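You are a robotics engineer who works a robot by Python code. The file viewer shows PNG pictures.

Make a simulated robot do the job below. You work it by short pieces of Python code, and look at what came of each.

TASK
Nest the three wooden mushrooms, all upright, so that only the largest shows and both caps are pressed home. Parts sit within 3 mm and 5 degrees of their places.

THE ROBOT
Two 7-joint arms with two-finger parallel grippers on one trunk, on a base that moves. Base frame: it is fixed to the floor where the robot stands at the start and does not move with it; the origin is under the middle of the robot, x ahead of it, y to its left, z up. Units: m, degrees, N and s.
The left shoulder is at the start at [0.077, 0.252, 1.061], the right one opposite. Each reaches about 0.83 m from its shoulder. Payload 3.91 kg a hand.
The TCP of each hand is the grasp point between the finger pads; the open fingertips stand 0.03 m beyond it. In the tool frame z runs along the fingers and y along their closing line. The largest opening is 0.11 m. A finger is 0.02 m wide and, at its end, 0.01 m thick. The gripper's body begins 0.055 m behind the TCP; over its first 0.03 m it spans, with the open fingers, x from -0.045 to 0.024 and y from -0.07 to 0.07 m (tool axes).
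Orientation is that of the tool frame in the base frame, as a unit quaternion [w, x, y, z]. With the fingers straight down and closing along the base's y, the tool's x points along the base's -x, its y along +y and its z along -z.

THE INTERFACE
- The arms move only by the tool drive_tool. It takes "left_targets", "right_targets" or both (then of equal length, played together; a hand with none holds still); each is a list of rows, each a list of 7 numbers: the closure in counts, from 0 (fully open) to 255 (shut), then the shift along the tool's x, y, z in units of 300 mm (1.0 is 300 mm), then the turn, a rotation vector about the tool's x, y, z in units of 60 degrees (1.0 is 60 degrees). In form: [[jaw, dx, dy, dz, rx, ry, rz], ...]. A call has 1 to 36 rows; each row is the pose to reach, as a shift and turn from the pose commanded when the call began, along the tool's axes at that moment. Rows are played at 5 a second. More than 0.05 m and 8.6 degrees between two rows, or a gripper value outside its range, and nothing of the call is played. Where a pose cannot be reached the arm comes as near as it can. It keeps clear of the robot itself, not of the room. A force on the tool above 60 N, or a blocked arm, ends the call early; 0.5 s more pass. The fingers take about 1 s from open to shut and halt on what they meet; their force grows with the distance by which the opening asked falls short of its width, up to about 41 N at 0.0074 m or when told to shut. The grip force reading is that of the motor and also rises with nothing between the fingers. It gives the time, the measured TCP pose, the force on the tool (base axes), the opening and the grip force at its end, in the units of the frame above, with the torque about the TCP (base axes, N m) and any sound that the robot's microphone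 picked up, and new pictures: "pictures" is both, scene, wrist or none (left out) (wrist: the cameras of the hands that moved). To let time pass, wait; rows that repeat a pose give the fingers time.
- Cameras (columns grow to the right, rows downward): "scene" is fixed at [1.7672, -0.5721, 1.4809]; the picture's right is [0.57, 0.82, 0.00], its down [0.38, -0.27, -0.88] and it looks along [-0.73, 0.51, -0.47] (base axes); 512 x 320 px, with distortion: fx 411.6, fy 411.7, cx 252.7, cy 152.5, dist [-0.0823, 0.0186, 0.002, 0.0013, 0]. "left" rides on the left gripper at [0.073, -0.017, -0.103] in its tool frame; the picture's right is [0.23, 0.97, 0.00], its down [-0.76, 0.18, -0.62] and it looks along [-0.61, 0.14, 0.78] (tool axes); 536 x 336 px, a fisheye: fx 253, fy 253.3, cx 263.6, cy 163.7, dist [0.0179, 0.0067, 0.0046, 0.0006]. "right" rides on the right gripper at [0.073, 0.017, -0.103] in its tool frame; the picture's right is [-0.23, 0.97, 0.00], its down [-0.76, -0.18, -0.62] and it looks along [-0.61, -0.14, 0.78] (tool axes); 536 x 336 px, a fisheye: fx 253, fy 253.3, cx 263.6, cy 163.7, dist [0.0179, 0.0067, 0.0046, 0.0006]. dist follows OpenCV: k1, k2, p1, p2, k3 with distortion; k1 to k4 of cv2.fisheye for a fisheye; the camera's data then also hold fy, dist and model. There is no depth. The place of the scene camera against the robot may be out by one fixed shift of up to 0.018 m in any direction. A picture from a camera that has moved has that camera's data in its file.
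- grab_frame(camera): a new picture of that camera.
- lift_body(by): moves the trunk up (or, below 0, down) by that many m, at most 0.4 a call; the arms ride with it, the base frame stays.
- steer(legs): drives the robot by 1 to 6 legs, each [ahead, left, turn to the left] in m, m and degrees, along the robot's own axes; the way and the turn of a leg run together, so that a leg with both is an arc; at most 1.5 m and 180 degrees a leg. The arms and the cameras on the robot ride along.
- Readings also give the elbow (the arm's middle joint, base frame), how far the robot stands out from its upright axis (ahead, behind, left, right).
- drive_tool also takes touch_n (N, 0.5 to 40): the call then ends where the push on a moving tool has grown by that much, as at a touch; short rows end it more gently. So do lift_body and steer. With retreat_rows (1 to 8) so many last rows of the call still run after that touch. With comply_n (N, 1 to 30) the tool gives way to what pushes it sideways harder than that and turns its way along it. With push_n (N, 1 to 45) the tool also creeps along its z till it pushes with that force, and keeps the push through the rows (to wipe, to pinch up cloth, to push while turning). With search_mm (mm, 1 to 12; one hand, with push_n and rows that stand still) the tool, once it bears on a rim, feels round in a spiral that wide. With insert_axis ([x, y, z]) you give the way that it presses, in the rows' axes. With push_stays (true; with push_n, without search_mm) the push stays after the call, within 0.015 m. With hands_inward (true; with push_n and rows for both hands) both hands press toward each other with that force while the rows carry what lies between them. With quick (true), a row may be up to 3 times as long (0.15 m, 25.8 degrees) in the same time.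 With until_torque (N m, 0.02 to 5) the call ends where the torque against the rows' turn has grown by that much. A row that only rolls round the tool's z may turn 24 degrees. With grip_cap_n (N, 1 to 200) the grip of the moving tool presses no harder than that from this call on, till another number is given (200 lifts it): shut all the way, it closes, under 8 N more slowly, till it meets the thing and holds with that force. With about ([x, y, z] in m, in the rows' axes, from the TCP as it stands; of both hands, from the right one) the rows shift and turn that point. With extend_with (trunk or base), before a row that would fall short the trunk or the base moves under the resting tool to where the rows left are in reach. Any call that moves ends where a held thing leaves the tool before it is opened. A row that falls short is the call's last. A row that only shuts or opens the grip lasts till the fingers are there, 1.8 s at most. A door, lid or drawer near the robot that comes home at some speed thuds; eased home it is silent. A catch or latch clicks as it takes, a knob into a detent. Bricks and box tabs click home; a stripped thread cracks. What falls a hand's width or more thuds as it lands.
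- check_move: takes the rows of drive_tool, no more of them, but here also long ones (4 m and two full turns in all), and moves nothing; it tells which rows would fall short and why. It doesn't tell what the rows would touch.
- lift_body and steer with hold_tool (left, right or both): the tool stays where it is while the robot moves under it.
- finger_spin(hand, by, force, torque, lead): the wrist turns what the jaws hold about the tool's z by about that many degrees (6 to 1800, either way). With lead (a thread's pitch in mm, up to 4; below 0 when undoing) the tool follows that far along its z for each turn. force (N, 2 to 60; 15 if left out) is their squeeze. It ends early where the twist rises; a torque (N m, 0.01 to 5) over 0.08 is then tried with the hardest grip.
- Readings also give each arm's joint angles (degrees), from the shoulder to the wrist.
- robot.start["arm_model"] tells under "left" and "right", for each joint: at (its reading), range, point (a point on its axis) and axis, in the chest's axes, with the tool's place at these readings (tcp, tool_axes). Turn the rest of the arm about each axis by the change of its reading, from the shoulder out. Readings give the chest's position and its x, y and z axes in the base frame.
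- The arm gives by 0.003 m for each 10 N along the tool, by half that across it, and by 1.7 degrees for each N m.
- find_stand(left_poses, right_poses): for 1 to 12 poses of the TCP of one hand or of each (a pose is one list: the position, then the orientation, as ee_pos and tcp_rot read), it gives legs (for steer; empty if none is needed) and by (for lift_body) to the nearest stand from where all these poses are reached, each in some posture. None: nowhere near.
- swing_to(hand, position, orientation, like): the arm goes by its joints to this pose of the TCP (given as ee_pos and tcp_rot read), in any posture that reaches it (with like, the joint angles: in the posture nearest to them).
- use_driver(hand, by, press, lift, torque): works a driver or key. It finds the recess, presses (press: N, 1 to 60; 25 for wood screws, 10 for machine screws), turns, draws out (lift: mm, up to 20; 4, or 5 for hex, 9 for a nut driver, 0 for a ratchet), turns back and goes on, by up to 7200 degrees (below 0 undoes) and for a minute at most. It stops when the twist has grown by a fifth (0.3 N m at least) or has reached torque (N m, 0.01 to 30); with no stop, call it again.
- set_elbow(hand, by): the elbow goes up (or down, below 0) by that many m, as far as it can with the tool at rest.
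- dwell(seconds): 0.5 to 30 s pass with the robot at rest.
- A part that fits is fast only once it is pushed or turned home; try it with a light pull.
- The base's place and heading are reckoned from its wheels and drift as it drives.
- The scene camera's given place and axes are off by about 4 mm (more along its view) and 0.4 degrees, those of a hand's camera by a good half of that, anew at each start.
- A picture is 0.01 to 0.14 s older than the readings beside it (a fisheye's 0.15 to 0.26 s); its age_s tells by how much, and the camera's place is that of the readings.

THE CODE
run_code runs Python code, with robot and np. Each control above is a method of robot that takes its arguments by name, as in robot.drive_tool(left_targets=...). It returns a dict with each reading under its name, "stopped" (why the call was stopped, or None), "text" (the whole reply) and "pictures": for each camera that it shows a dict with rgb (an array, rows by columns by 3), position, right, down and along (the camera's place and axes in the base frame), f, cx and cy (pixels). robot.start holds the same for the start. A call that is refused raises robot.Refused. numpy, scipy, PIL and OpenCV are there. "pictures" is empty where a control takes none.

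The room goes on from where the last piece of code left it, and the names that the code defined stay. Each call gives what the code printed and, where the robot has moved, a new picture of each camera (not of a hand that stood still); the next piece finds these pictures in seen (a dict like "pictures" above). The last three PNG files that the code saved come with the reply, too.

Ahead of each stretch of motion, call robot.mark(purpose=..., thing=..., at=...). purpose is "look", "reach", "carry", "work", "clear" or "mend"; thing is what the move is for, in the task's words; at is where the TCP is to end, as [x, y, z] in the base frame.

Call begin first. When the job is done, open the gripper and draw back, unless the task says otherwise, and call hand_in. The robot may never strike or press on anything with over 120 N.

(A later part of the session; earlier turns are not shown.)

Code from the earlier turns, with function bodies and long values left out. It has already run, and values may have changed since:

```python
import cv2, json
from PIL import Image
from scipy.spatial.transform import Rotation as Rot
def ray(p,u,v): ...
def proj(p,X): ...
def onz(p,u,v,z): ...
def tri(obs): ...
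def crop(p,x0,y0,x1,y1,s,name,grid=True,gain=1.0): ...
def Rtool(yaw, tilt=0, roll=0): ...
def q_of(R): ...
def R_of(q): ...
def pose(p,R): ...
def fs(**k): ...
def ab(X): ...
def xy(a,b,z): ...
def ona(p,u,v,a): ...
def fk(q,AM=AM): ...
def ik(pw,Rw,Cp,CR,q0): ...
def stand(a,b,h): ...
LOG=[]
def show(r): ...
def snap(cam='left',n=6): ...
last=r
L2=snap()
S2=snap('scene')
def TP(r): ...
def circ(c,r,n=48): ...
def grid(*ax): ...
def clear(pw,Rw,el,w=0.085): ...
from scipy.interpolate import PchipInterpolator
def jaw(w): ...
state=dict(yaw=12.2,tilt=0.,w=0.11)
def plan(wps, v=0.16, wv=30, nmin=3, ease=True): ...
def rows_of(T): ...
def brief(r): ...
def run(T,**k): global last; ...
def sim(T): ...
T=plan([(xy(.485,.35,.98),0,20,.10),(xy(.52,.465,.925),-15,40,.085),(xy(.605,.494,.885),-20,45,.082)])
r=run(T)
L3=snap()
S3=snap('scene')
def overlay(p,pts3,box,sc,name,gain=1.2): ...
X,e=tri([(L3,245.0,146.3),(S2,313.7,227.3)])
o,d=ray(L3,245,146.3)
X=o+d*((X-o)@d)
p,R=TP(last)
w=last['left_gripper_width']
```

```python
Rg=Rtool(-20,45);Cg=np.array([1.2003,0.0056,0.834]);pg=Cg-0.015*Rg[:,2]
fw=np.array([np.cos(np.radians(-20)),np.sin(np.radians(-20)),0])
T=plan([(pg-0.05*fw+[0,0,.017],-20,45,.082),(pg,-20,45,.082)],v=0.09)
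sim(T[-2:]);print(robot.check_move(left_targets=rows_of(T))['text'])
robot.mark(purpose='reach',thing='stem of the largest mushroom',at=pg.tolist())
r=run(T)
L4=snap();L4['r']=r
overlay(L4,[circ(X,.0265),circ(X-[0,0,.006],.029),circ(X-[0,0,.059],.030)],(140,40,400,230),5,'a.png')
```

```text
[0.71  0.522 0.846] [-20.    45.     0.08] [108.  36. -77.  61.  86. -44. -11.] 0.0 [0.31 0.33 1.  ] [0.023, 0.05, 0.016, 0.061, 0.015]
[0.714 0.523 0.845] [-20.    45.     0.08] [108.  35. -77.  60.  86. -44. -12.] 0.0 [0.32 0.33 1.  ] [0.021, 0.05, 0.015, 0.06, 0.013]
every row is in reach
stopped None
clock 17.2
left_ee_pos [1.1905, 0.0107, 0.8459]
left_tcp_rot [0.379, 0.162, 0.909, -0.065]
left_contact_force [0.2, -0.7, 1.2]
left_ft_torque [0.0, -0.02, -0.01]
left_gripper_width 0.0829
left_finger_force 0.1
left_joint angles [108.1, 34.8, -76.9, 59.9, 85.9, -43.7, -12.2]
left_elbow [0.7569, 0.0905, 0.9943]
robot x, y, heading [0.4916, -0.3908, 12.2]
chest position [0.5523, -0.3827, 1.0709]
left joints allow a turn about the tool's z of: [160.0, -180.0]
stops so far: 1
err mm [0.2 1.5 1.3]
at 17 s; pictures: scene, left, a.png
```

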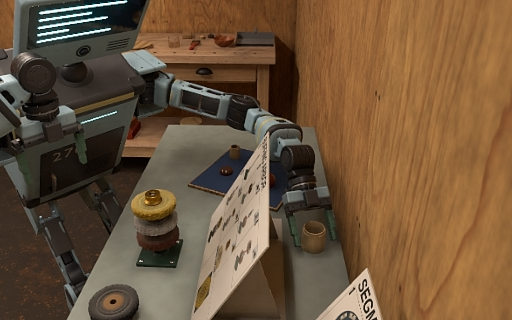

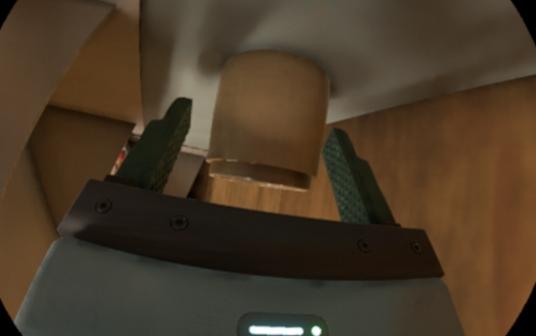

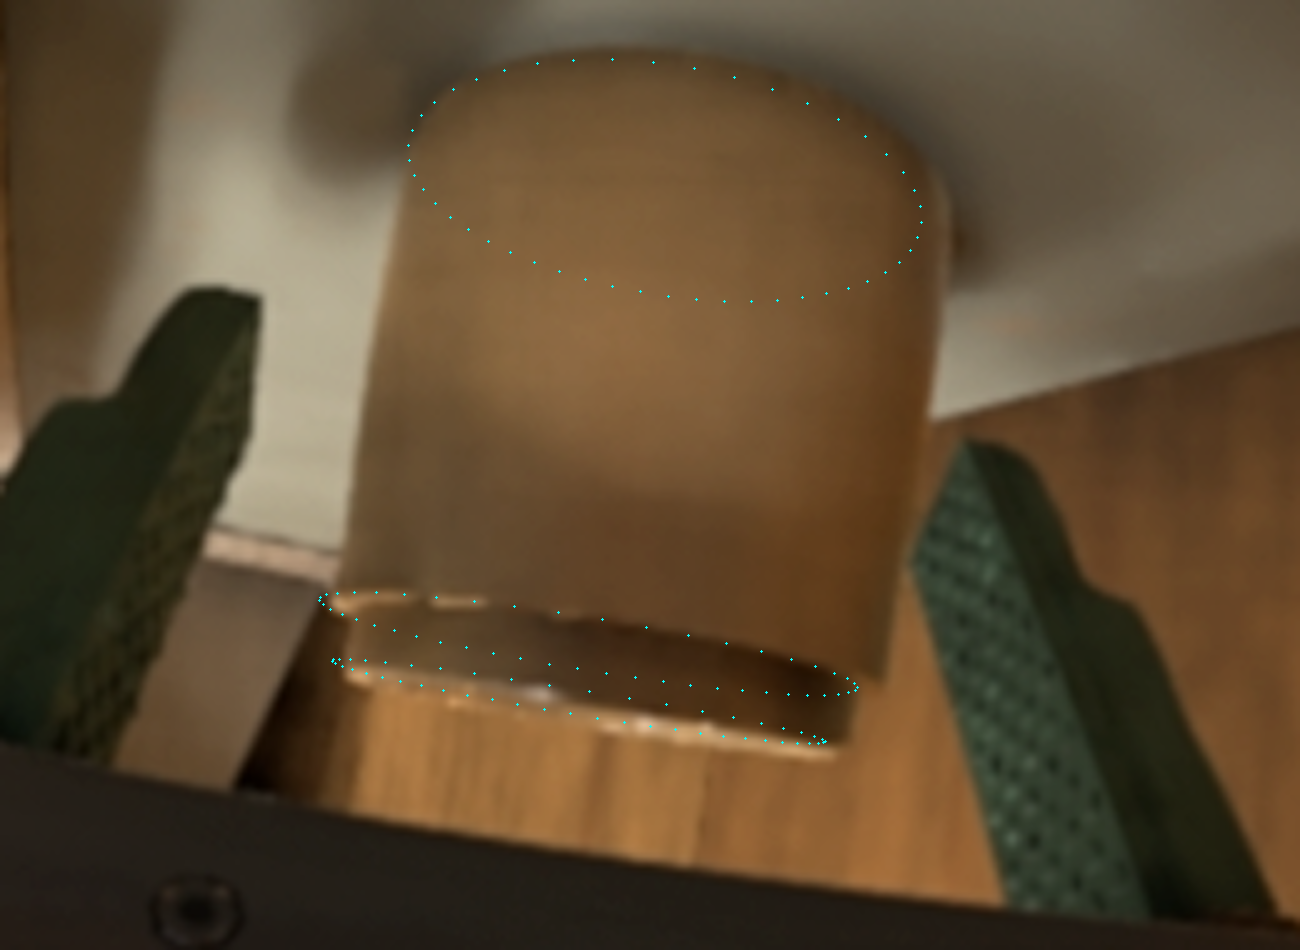

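```python
def grip(w,n=1,**k):
    global last
    r=robot.drive_tool(left_targets=[[jaw(w),0,0,0,0,0,0]]*n,**k);last=r;LOG.append(r);state['w']=w;brief(r);return r
r=grip(0,grip_cap_n=20)
p,R=TP(last);zg=p[2]
def tcp_for(a,b,dz,yaw):
    t=xy(a,b,0)-0.0106*np.array([np.cos(np.radians(yaw)),np.sin(np.radians(yaw)),0]);t[2]=zg+dz;return t
T=plan([(tcp_for(.715,.523,.018,-20),-20,45,0),(tcp_for(.615,.494,.052,-20),-20,45,0),(tcp_for(.47,.44,.066,-24),-24,45,0),(tcp_for(.352,.391,.056,-29),-29,45,0),(tcp_for(.335,.385,.03,-30),-30,45,0),(tcp_for(.335,.385,.014,-30),-30,45,0)],v=0.14)
sim(T[::2]);print(robot.check_move(left_targets=rows_of(T))['text'])
print('red',ab(onz(L2,384,150,0.82)))
```

```text
stopped None
clock 18.9
left_ee_pos [1.1905, 0.0106, 0.8459]
left_tcp_rot [0.379, 0.162, 0.909, -0.065]
left_contact_force [-0.4, 0.2, 0.8]
left_ft_torque [0.03, 0.01, 0.0]
left_gripper_width 0.0578
left_finger_force 20.1
left_joint angles [108.1, 34.8, -76.9, 59.9, 85.9, -43.7, -12.2]
left_elbow [0.7569, 0.0905, 0.9943]
robot x, y, heading [0.4916, -0.3908, 12.2]
chest position [0.5523, -0.3827, 1.0709]
left joints allow a turn about the tool's z of: [160.0, -180.0]
stops so far: 1
[0.711 0.523 0.852] [-20.  45.   0.] [109.  36. -77.  61.  86. -44. -11.] 0.0 [0.31 0.33 1.  ] [0.025, 0.047, 0.015, 0.06, 0.021]
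[0.689 0.514 0.875] [-20.  45.   0.] [110.  41. -77.  69.  84. -46.  -7.] 0.0 [0.28 0.34 1.01] [0.032, 0.038, 0.024, 0.069, 0.044]
[0.639 0.501 0.892] [-20.  45.   0.] [110.  51. -77.  82.  84. -47.  -2.] 0.0 [0.23 0.34 1.02] [0.042, 0.06, 0.038, 0.082, 0.06]
[0.587 0.485 0.901] [-20.1  45.    0. ] [109.  60. -76.  93.  84. -48.  -1.] 0.0 [0.17 0.33 1.02] [0.052, 0.092, 0.053, 0.098, 0.069]
[0.536 0.467 0.907] [-21.27  45.     0.  ] [108.  70. -76. 102.  87. -47.  -3.] 0.0 [0.12 0.31 1.03] [0.078, 0.13, 0.07, 0.113, 0.076]
[0.485 0.448 0.911] [-23.09  45.     0.  ] [107.  79. -75. 109.  93. -46.  -8.] 0.0 [0.07 0.29 1.04] [0.118, 0.176, 0.089, 0.128, 0.08]
[0.434 0.428 0.912] [-24.9  45.    0. ] [106.  89. -76. 115. 100. -44. -16.] 0.0 [0.03 0.26 1.06] [0.151, 0.225, 0.108, 0.144, 0.08]
[0.384 0.407 0.909] [-26.97  45.     0.  ] [106.  98. -79. 119. 109. -43. -27.] 0.0 [-0.01  0.22  1.07] [0.194, 0.275, 0.127, 0.16, 0.077]
[0.335 0.387 0.898] [-29.36  45.     0.  ] [108. 107. -84. 121. 118. -43. -41.] 0.0 [-0.03  0.18  1.08] [0.242, 0.324, 0.145, 0.174, 0.066]
[0.324 0.384 0.867] [-30.  45.   0.] [107. 108. -90. 120. 119. -39. -48.] 0.0 [-0.03  0.17  1.08] [0.255, 0.335, 0.149, 0.176, 0.035]
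every row is in reach
red [0.43850297 0.39170639 0.82      ]
at 19 s; pictures: scene, left
```

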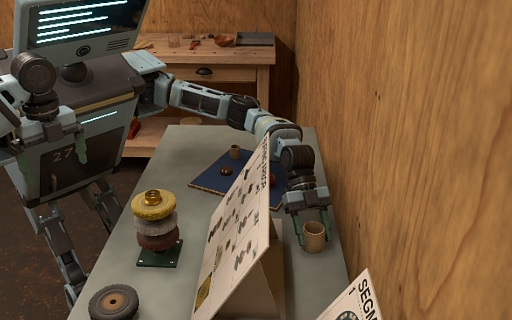

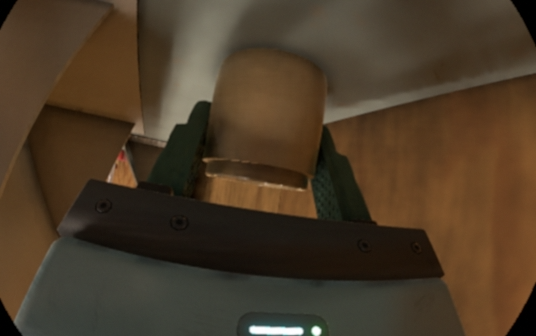

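```python
L5=snap();L5['r']=last
robot.mark(purpose='carry',thing='stem of the largest mushroom',at=tcp_for(.335,.385,.007,-30).tolist())
r=run(T)
L6=snap();L6['r']=r
crop(L6,0,0,536,260,3,'a.png',gain=1.4)
```

```text
stopped stopped in row 8 (left hand): the held thing left the tool; the commanded pose is now the measured one
clock 21.2
left_ee_pos [1.0563, 0.0563, 0.9021]
left_tcp_rot [0.376, 0.161, 0.91, -0.068]
left_contact_force [0.4, 0.3, 0.1]
left_ft_torque [-0.01, 0.0, -0.03]
left_gripper_width 0.0328
left_finger_force 0.0
left_joint angles [110.1, 62.0, -77.6, 94.8, 85.1, -47.0, -0.6]
left_elbow [0.6318, 0.1813, 1.0307]
robot x, y, heading [0.4916, -0.3908, 12.2]
chest position [0.5518, -0.3817, 1.0727]
left joints allow a turn about the tool's z of: [170.0, -170.0]
heard: thud
stops so far: 1
stopped in row 8 (left hand): the held thing left the tool; the commanded pose is now the measured one
err mm [262.4 -72.1  42.2]
at 22 s; pictures: scene, left, a.png
```

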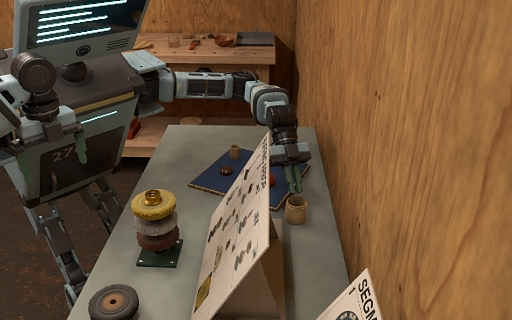

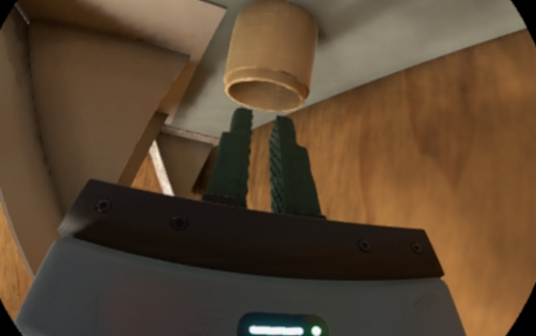

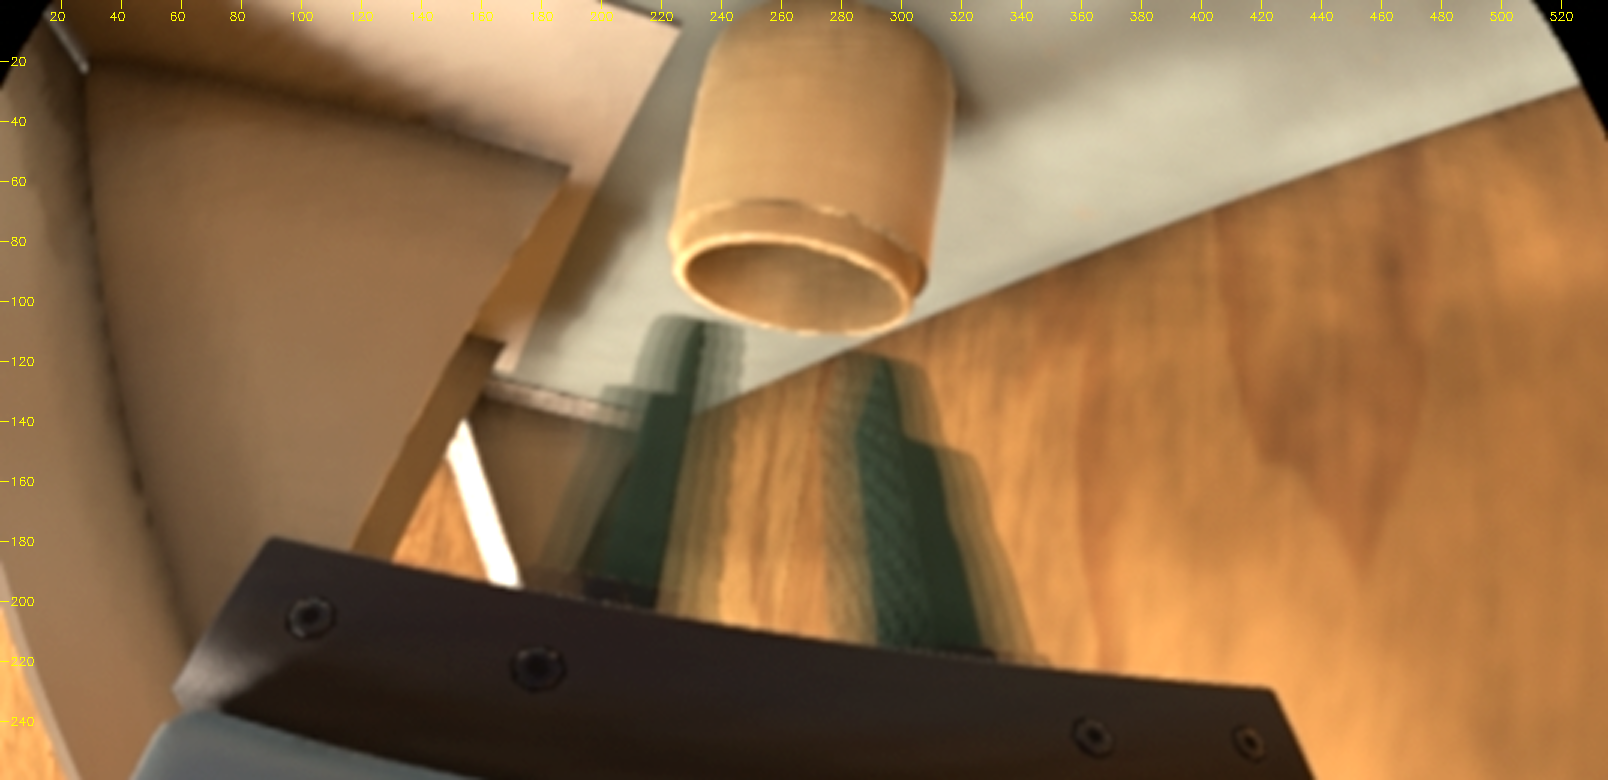

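```python
state.update(yaw=-20,tilt=45,w=0.0)
L6=snap();L6['r']=last;S6=snap('scene')
crop(S6,250,150,330,240,10,'b.png',gain=1.4)
X6=onz(L6,264.3,94,0.860);print(X6,ab(X6))
print(proj(S6,X6))
overlay(L6,[circ(X6,.0268),circ(X6-[0,0,.0065],.0295),circ(X6-[0,0,.060],.0305)],(190,0,350,140),8,'a.png')
```

```text
[1.0825643  0.04457496 0.86      ] [0.60652609 0.48764072 0.86      ]
[[295.60144698 198.82612162]]
at 22 s; pictures: b.png, a.png
```

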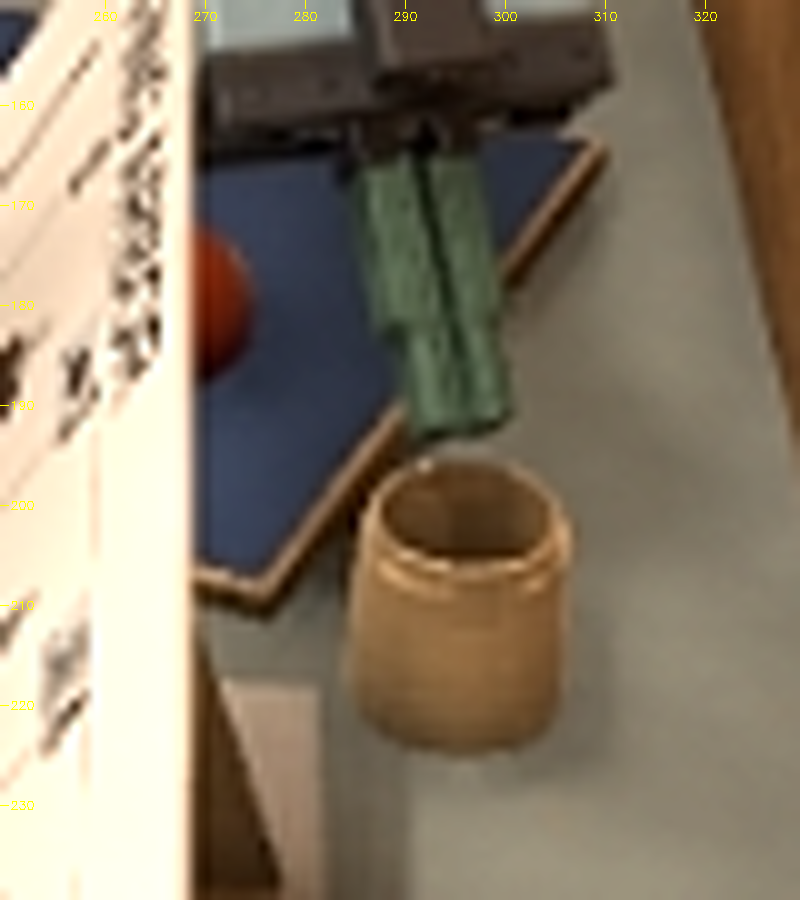

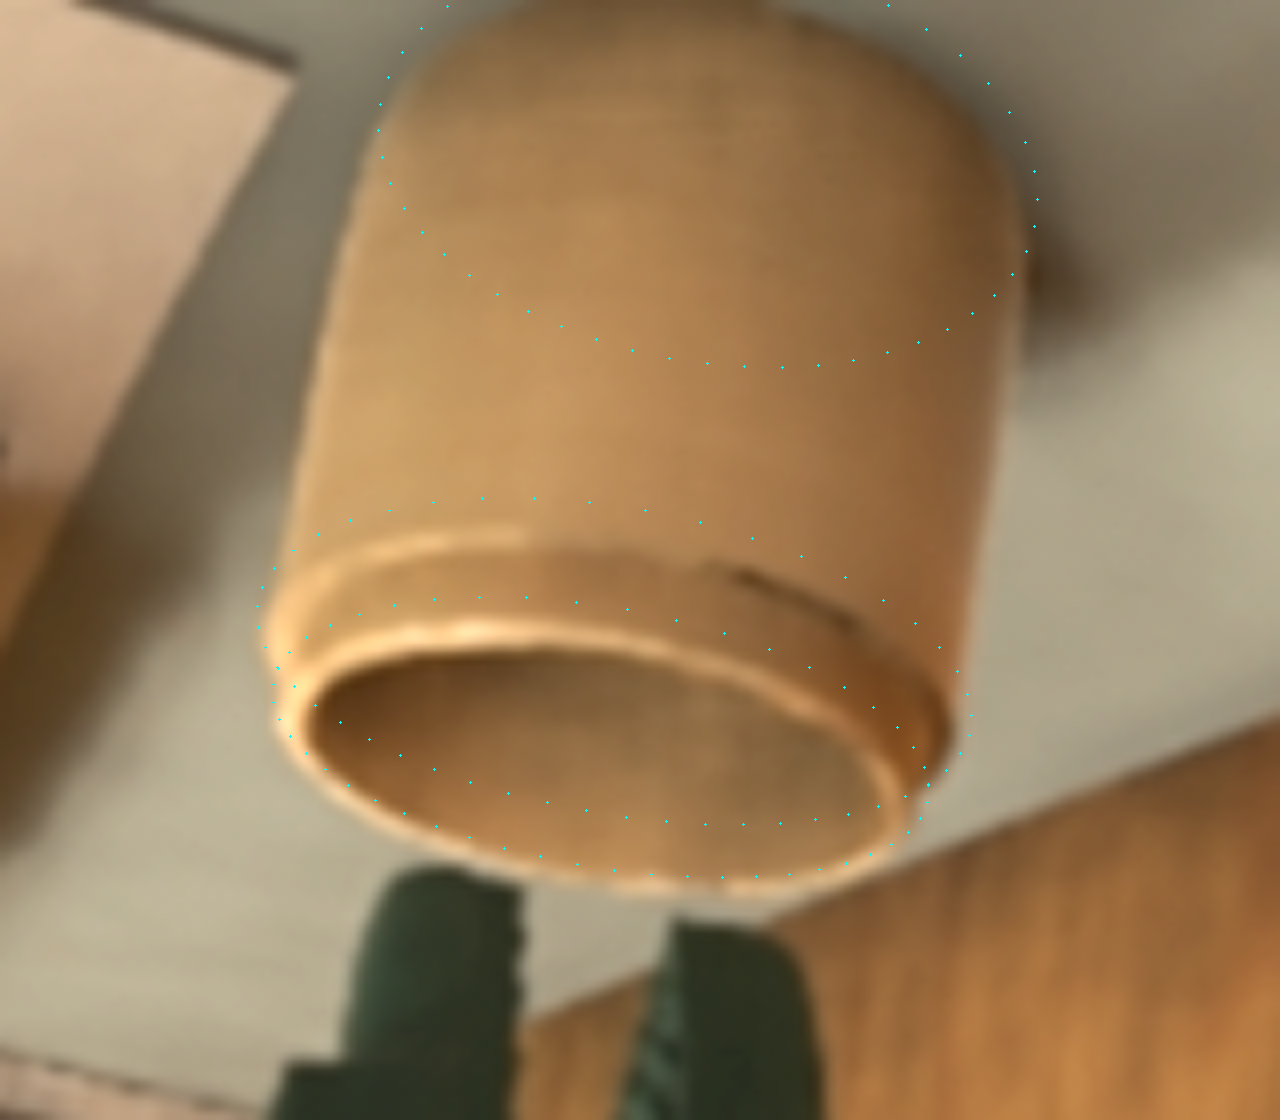

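```python
X6=onz(L6,263.8,96.3,0.860);print(X6,ab(X6))
Rg=Rtool(-24,28);pg=np.array([X6[0],X6[1],0.836])-0.008*Rg[:,2]
state['w']=0.085
T=plan([(pg+[-.004,.002,.057],-23.5,30,.085),(pg+[0,0,.03],-24,28,.085),(pg,-24,28,.085)],v=0.07,wv=22)
sim(T);print(robot.check_move(left_targets=rows_of(T))['text'])
assert min(min(clear(t[:3],Rtool(t[3],t[4]),np.array(last['left_elbow']))) for t in T)>0.006
robot.mark(purpose='mend',thing='stem of the largest mushroom',at=pg.tolist())
r=run(T)
L7=snap();L7['r']=r
overlay(L7,[circ(X6,.0268),circ(X6-[0,0,.0065],.0295),circ(X6-[0,0,.060],.0305)],(140,30,400,230),5,'a.png')
```

```text
[1.08647939 0.04349205 0.86      ] [0.61031994 0.48909239 0.86      ]
[0.58  0.482 0.902] [-20.24  43.98   0.08] [110.  61. -78.  94.  85. -48.  -0.] 0.0 [0.17 0.33 1.03] [0.053, 0.094, 0.056, 0.1, 0.071]
[0.583 0.483 0.902] [-20.71  41.94   0.08] [111.  60. -78.  93.  85. -51.  -1.] 0.0 [0.18 0.33 1.03] [0.05, 0.09, 0.054, 0.097, 0.07]
[0.588 0.484 0.902] [-21.42  38.87   0.08] [113.  58. -79.  90.  86. -55.  -2.] 0.0 [0.19 0.34 1.03] [0.047, 0.082, 0.052, 0.092, 0.069]
[0.594 0.486 0.902] [-22.37  34.78   0.08] [115.  55. -79.  86.  88. -59.  -4.] 0.0 [0.21 0.34 1.04] [0.041, 0.072, 0.049, 0.086, 0.068]
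[0.601 0.487 0.9  ] [-23.33  30.7    0.08] [116.  52. -80.  82.  88. -64.  -6.] 0.0 [0.22 0.34 1.04] [0.034, 0.058, 0.045, 0.08, 0.067]
[0.605 0.488 0.89 ] [-23.84  28.62   0.08] [116.  50. -81.  80.  88. -65.  -7.] 0.0 [0.24 0.34 1.04] [0.036, 0.051, 0.044, 0.077, 0.056]
[0.607 0.488 0.876] [-23.99  28.04   0.08] [115.  49. -81.  79.  88. -64.  -7.] 0.0 [0.24 0.34 1.04] [0.042, 0.051, 0.044, 0.076, 0.042]
[0.607 0.488 0.863] [-24.    28.     0.08] [114.  49. -82.  79.  88. -63.  -7.] 0.0 [0.24 0.34 1.03] [0.048, 0.054, 0.044, 0.076, 0.029]
[0.607 0.488 0.853] [-24.    28.     0.08] [113.  49. -82.  79.  87. -62.  -7.] 0.0 [0.24 0.34 1.03] [0.053, 0.057, 0.044, 0.076, 0.019]
[0.607 0.488 0.846] [-24.    28.     0.08] [112.  49. -82.  79.  87. -61.  -8.] 0.0 [0.24 0.34 1.02] [0.057, 0.059, 0.044, 0.076, 0.012]
[0.607 0.488 0.843] [-24.    28.     0.08] [112.  49. -82.  79.  87. -61.  -8.] 0.0 [0.24 0.34 1.02] [0.057, 0.06, 0.044, 0.076, 0.009]
every row is in reach
stopped None
clock 25.5
left_ee_pos [1.0829, 0.0434, 0.8448]
left_tcp_rot [0.236, 0.203, 0.949, -0.051]
left_contact_force [0.4, -0.6, 0.4]
left_ft_torque [-0.01, 0.0, 0.0]
left_gripper_width 0.0855
left_finger_force 0.0
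left_joint angles [110.8, 48.8, -80.4, 78.8, 86.1, -61.6, -7.7]
left_elbow [0.698, 0.145, 1.0198]
robot x, y, heading [0.4916, -0.3908, 12.2]
chest position [0.5519, -0.3817, 1.0727]
left joints allow a turn about the tool's z of: [160.0, -180.0]
stops so far: 1
err mm [-0.1 -1.6  1.7]
at 26 s; pictures: scene, left, a.png
```

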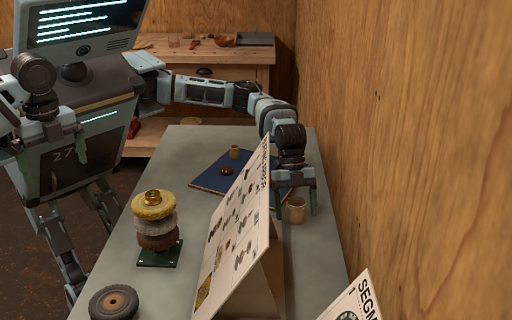

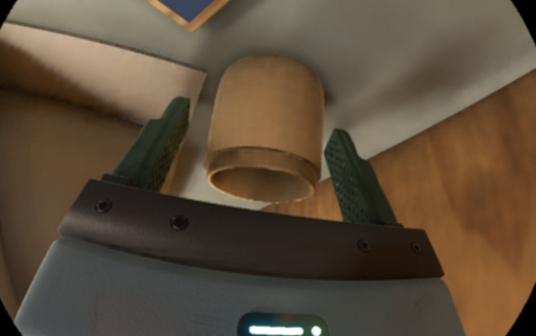

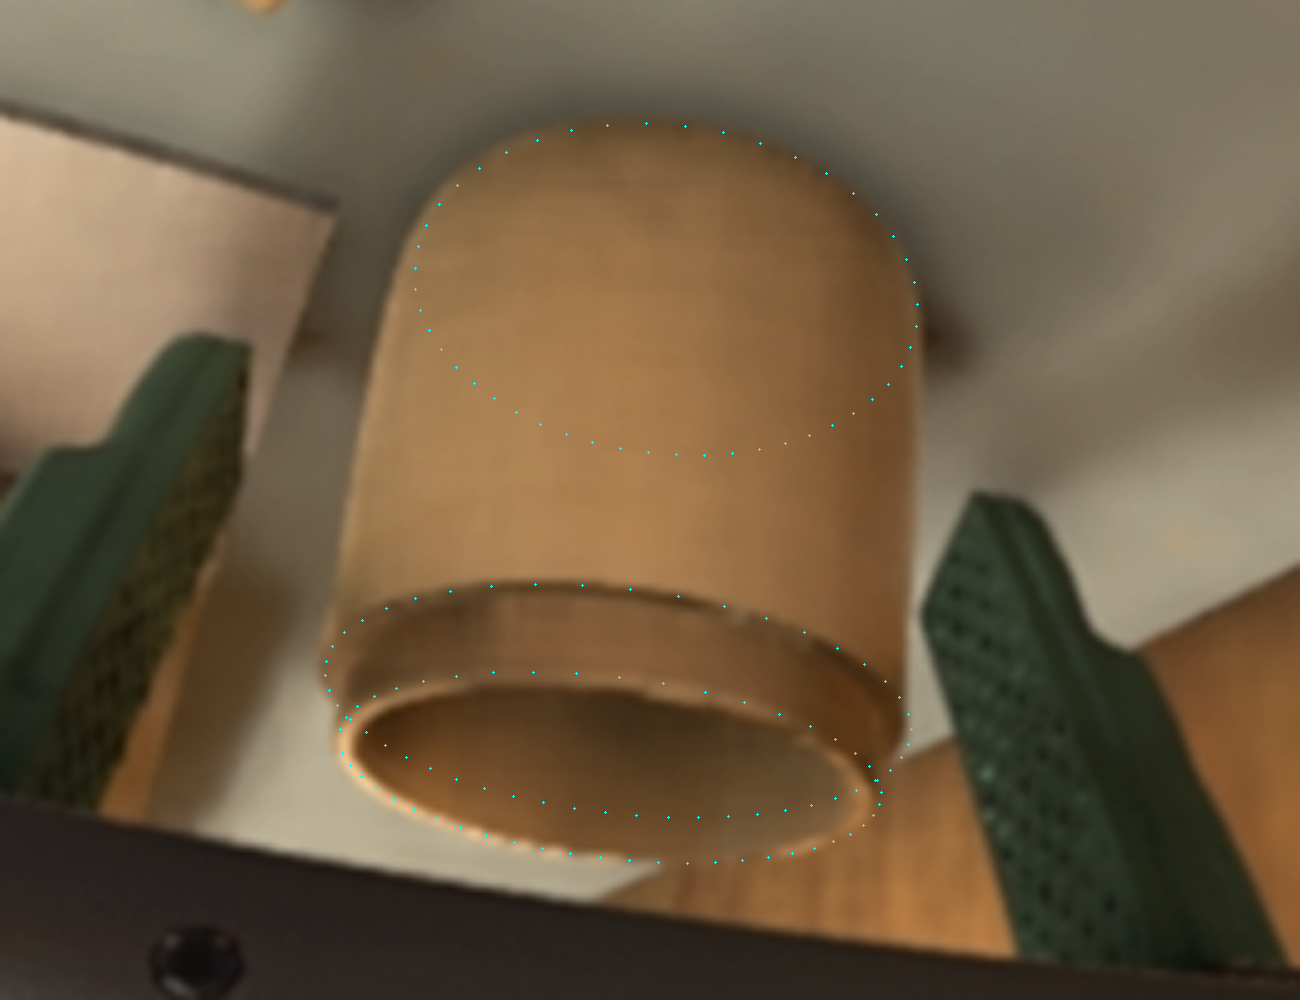

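```python
r=grip(0,grip_cap_n=30,pictures='wrist');L8=dict(r['pictures']['left']);L8['r']=r
assert 0.05<r['left_gripper_width']<0.065
p,R=TP(last);zg=p[2]
def tcp_for(a,b,dz,yaw):
    t=xy(a,b,0)-0.0035*np.array([np.cos(np.radians(yaw)),np.sin(np.radians(yaw)),0]);t[2]=zg+dz;return t
T=plan([(tcp_for(.604,.487,.018,-24),-24,28,0),(tcp_for(.52,.465,.052,-24),-24,28,0),(tcp_for(.42,.43,.06,-25),-25,28,0),(tcp_for(.347,.391,.05,-26),-26,28,0),(tcp_for(.335,.385,.028,-26),-26,28,0),(tcp_for(.335,.385,.013,-26),-26,28,0)],v=0.12)
c=robot.check_move(left_targets=rows_of(T))['text'];print(c);assert 'every row' in c
robot.mark(purpose='carry',thing='stem of the largest mushroom',at=tcp_for(.335,.385,.007,-26).tolist())
r=run(T)
L9=snap();L9['r']=r
crop(L9,0,0,536,260,3,'a.png',gain=1.4)
```

```text
stopped None
clock 27.1
left_ee_pos [1.0822, 0.0443, 0.8431]
left_tcp_rot [0.236, 0.203, 0.949, -0.051]
left_contact_force [0.2, -0.4, 0.5]
left_ft_torque [-0.03, 0.02, 0.0]
left_gripper_width 0.0579
left_finger_force 24.5
left_joint angles [110.8, 48.9, -80.3, 79.1, 86.0, -61.6, -7.6]
left_elbow [0.698, 0.145, 1.0198]
robot x, y, heading [0.4916, -0.3908, 12.2]
chest position [0.5519, -0.3817, 1.0727]
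left joints allow a turn about the tool's z of: [160.0, -180.0]
stops so far: 1
every row is in reach
stopped None
clock 31.1
left_ee_pos [0.7986, 0.1255, 0.8568]
left_tcp_rot [0.238, 0.219, 0.945, -0.053]
left_contact_force [-0.1, -0.8, -0.4]
left_ft_torque [0.0, 0.01, -0.01]
left_gripper_width 0.0579
left_finger_force 24.1
left_joint angles [105.7, 101.2, -82.4, 122.7, 97.3, -54.0, -20.2]
left_elbow [0.4149, 0.1862, 1.0724]
robot x, y, heading [0.4916, -0.3908, 12.2]
chest position [0.5527, -0.3814, 1.0695]
left joints allow a turn about the tool's z of: [150.0, -190.0]
stops so far: 1
err mm [-1.4  0.9  0.7]
at 31 s; pictures: scene, left, a.png
```

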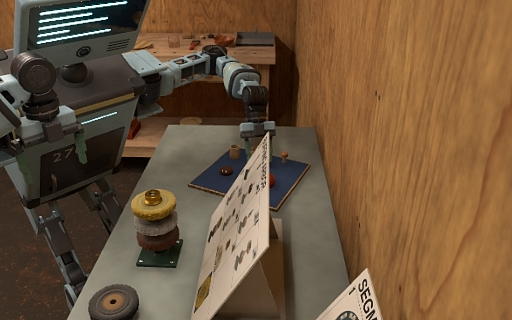

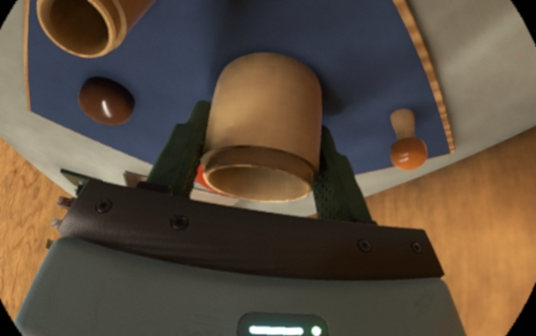

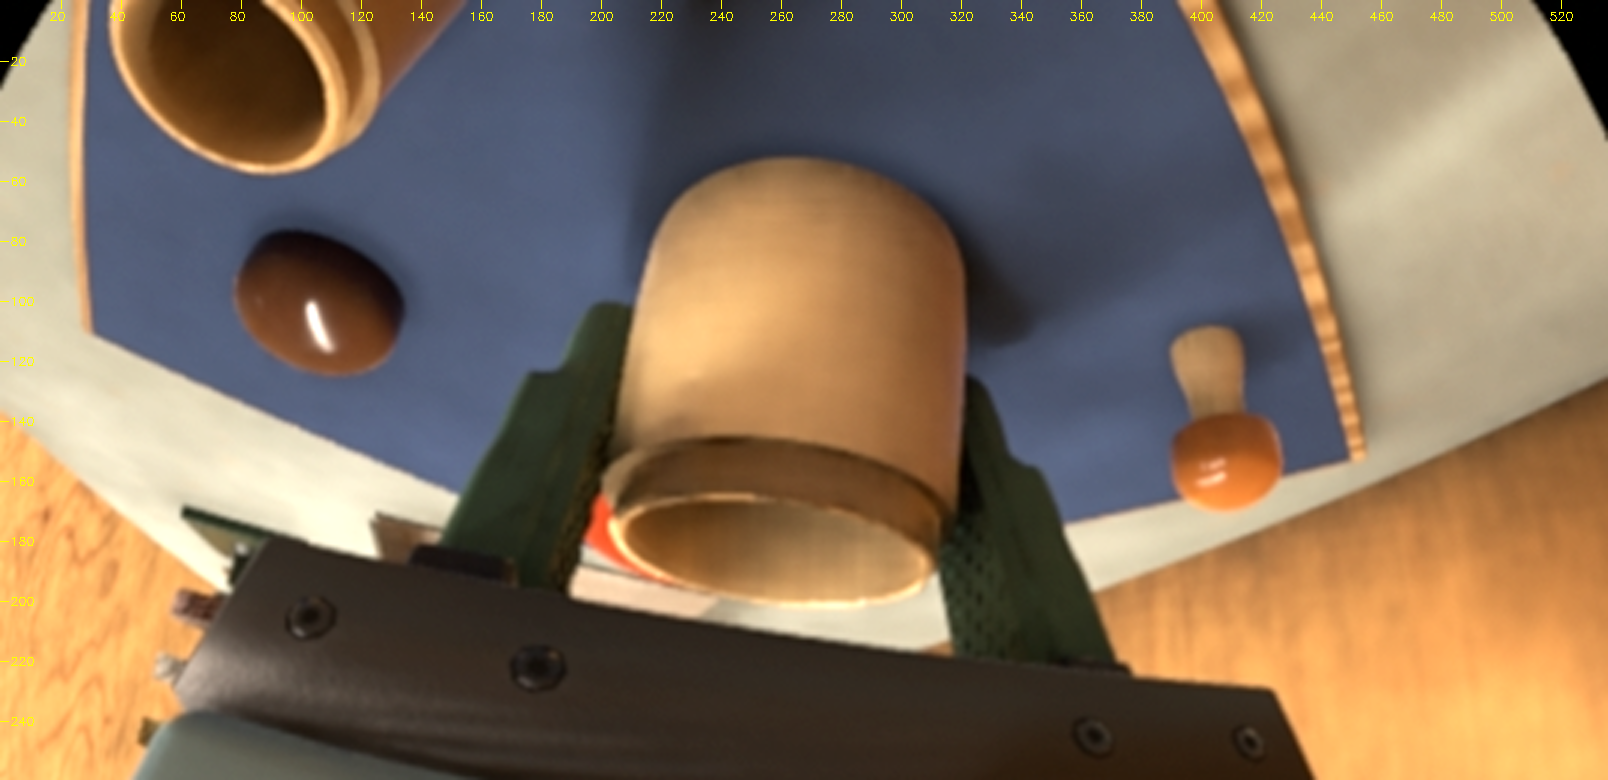

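```python
def shift(d,n,w=None,**k):
    global last
    p0,R0=TP(last);w=state['w'] if w is None else w
    rows=[[jaw(w),*map(float,R0.T@np.array(d)*(i+1)/n/0.3),0,0,0] for i in range(n)]
    r=robot.drive_tool(left_targets=rows,**k);last=r;LOG.append(r);state['w']=w;brief(r);return r
r=shift([0,0,-0.011],5,touch_n=3,pictures='wrist')
L10=snap();L10['r']=r
```

```text
stopped stopped in row 2 (left hand): the force on the tool changed by as much as was asked; the commanded pose now lies on the row's line, as far along as the tool got
clock 32.0
left_ee_pos [0.7988, 0.1253, 0.8567]
left_tcp_rot [0.238, 0.219, 0.945, -0.053]
left_contact_force [-0.2, -0.4, -0.3]
left_ft_torque [0.0, 0.01, 0.0]
left_gripper_width 0.0579
left_finger_force 25.3
left_joint angles [105.6, 101.1, -82.3, 122.6, 97.3, -53.9, -20.2]
left_elbow [0.4149, 0.1862, 1.0724]
robot x, y, heading [0.4916, -0.3908, 12.2]
chest position [0.5527, -0.3815, 1.0695]
left joints allow a turn about the tool's z of: [150.0, -190.0]
stops so far: 1
stopped in row 2 (left hand): the force on the tool changed by as much as was asked; the commanded pose now lies on the row's line, as far along as the tool got
at 32 s; pictures: scene
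```

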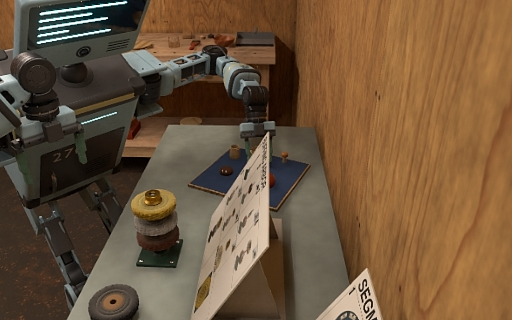

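```python
def multi(items,name,sc=12,h=14,gain=1.3):
    ims=[]
    for p,u,v in items:
        im=cv2.copyMakeBorder(p['rgb'],40,40,40,40,cv2.BORDER_CONSTANT);u=int(u);v=int(v)
        c=cv2.resize(np.clip(im[v-h+40:v+h+40,u-h+40:u+h+40]*gain,0,255).astype(np.uint8),None,fx=sc,fy=sc,interpolation=cv2.INTER_CUBIC)
        for x in range(u-h,u+h):
            if x%5==0: X_=int((x-u+h+.5)*sc);cv2.line(c,(X_,0),(X_,8),(255,255,0),1);cv2.putText(c,str(x),(X_-12,20),0,.4,(255,255,0),1)
        for y in range(v-h,v+h):
            if y%5==0: Y_=int((y-v+h+.5)*sc);cv2.line(c,(0,Y_),(8,Y_),(255,255,0),1);cv2.putText(c,str(y),(10,Y_+4),0,.4,(255,255,0),1)
        for x in range(u-h,u+h):
            for y in range(v-h,v+h):
                if x%5==0 and y%5==0: cv2.circle(c,(int((x-u+h+.5)*sc),int((y-v+h+.5)*sc)),1,(0,255,0),-1)
        ims.append(c)
    while len(ims)%4: ims.append(ims[0]*0)
    Image.fromarray(np.vstack([np.hstack(ims[i:i+4]) for i in range(0,len(ims),4)])).save(name)
multi([(L2,320,10),(L2,313,194),(L2,448,183),(L2,500,35),(L10,30,108),(L7,191,22),(L10,450,150),(L7,206,73)],'a.png',sc=14)
print(np.abs(L10['rgbf']-L9['rgbf']).mean())
```

```text
1.3215177214127773
at 32 s; pictures: a.png
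```

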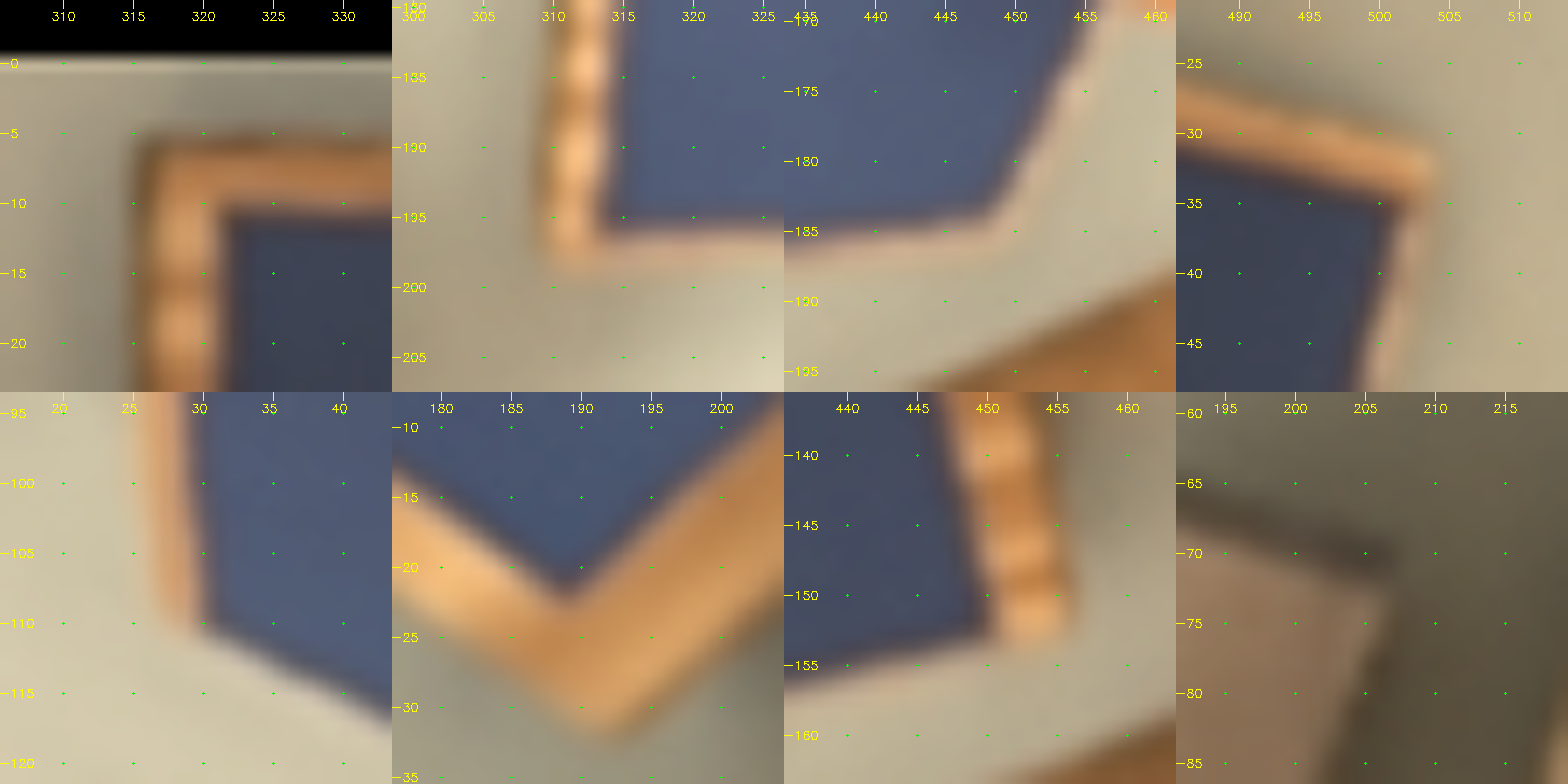

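```python
for n,o in dict(c1=[(L2,321.2,10.3),(L10,30.2,110.5)],c3=[(L2,313.3,196.2),(L7,189,23)],c2=[(L2,448.3,184),(L10,450.7,153)],sb=[(L7,207,73.5),(L3,213.5,2),(L6,227,9),(L2,295.5,205)]).items():
    X_,e=tri(o);print(n,X_.round(4),np.round(e,4))
print(L10['position'],L9['position'],L8['position'],L7['position'])
```

```text
c1 [ 0.771  -0.1178  0.8121] [0.0026 0.0026]
c3 [1.0218 0.0223 0.8143] [0.0005 0.0005]
c2 [0.8892 0.2696 0.8098] [0.0001 0.0001]
sb [1.0618 0.0119 0.8042] [0.0005 0.0008 0.0006 0.001 ]
[0.6894 0.1597 0.9103] [0.6892 0.1599 0.9104] [0.9732 0.074  0.8986] [0.972  0.0745 0.9002]
at 32 s; pictures: none, as the robot has not moved
```

```python
Xs,e=tri([(L10,408,153),(L2,462.6,162.5),(S2,284.2,152.3)]);print(Xs,e)
print(onz(L10,402,116.5,0.811),onz(L2,455.5,153,0.811))
crop(L10,370,95,450,180,12,'a.png',gain=1.3)
crop(L10,20,0,170,135,8,'b.png',gain=1.5)
```

```text
[0.83072523 0.20799948 0.84088834] [0.0017138997297081967, 0.0009091935450897939, 0.0015983298456653352]
[0.83208436 0.2082989  0.811     ] [0.83108061 0.21439022 0.811     ]
at 32 s; pictures: a.png, b.png
```

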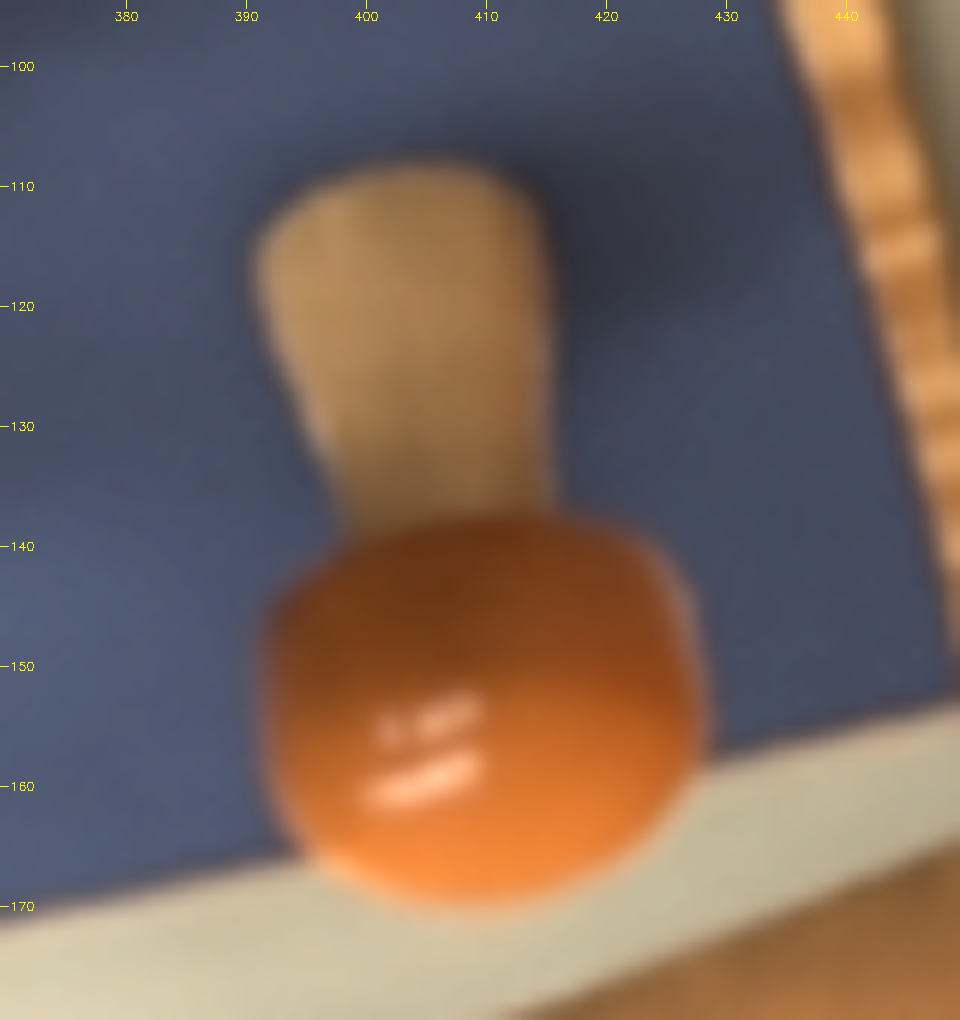

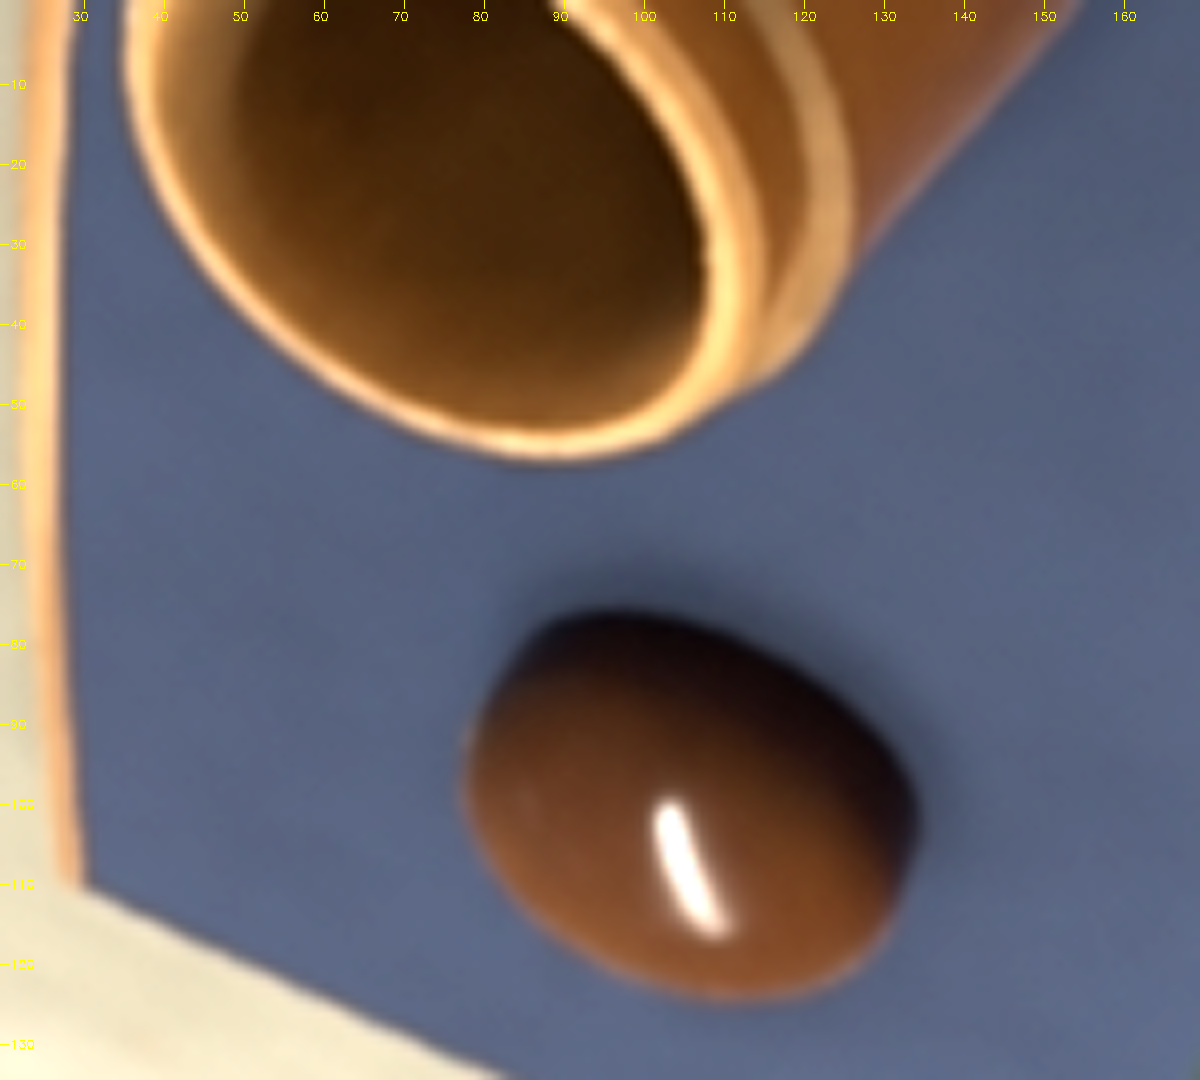

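```python
p,R=TP(last)
robot.mark(purpose='clear',thing='stem of the largest mushroom',at=p.tolist())
r=grip(0.08,pictures='wrist');L11=snap();L11['r']=r
SM=np.array([0.8315,0.2085,0])
T=plan([(p+[-.004,.002,.04],-25,26,.08),(p+[0,.008,.07],-21,20,.078),(SM+[-.008,-.025,.925],-6,4,.052),(SM+[0,0,.893],0,0,.045)],v=0.12,wv=28)
c=robot.check_move(left_targets=rows_of(T))['text'];print(c);assert 'every row' in c
robot.mark(purpose='reach',thing='smallest mushroom',at=(SM+[0,0,.864]).tolist())
r=run(T)
L12=snap();L12['r']=r
crop(L12,0,0,536,260,3,'a.png',gain=1.4)
```

```text
stopped None
clock 32.5
left_ee_pos [0.7988, 0.1253, 0.8567]
left_tcp_rot [0.238, 0.22, 0.945, -0.054]
left_contact_force [1.0, -0.8, 1.0]
left_ft_torque [-0.01, 0.01, 0.05]
left_gripper_width 0.08
left_finger_force 0.0
left_joint angles [105.6, 101.1, -82.3, 122.6, 97.3, -53.9, -20.2]
left_elbow [0.4149, 0.1862, 1.0724]
robot x, y, heading [0.4916, -0.3908, 12.2]
chest position [0.5527, -0.3814, 1.0695]
left joints allow a turn about the tool's z of: [150.0, -190.0]
stops so far: 1
every row is in reach
stopped None
clock 35.5
left_ee_pos [0.8335, 0.2088, 0.8924]
left_tcp_rot [-0.001, -0.002, 1.0, 0.0]
left_contact_force [-0.1, 0.3, 0.5]
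left_ft_torque [0.0, 0.0, 0.01]
left_gripper_width 0.0439
left_finger_force 0.0
left_joint angles [106.5, 80.6, -67.8, 97.7, 88.3, -96.8, 4.5]
left_elbow [0.5306, 0.2, 1.0465]
robot x, y, heading [0.4916, -0.3908, 12.2]
chest position [0.5527, -0.3815, 1.0695]
left joints allow a turn about the tool's z of: [170.0, -160.0]
stops so far: 1
err mm [ 2.   0.3 -0.6]
at 36 s; pictures: scene, left, a.png
```

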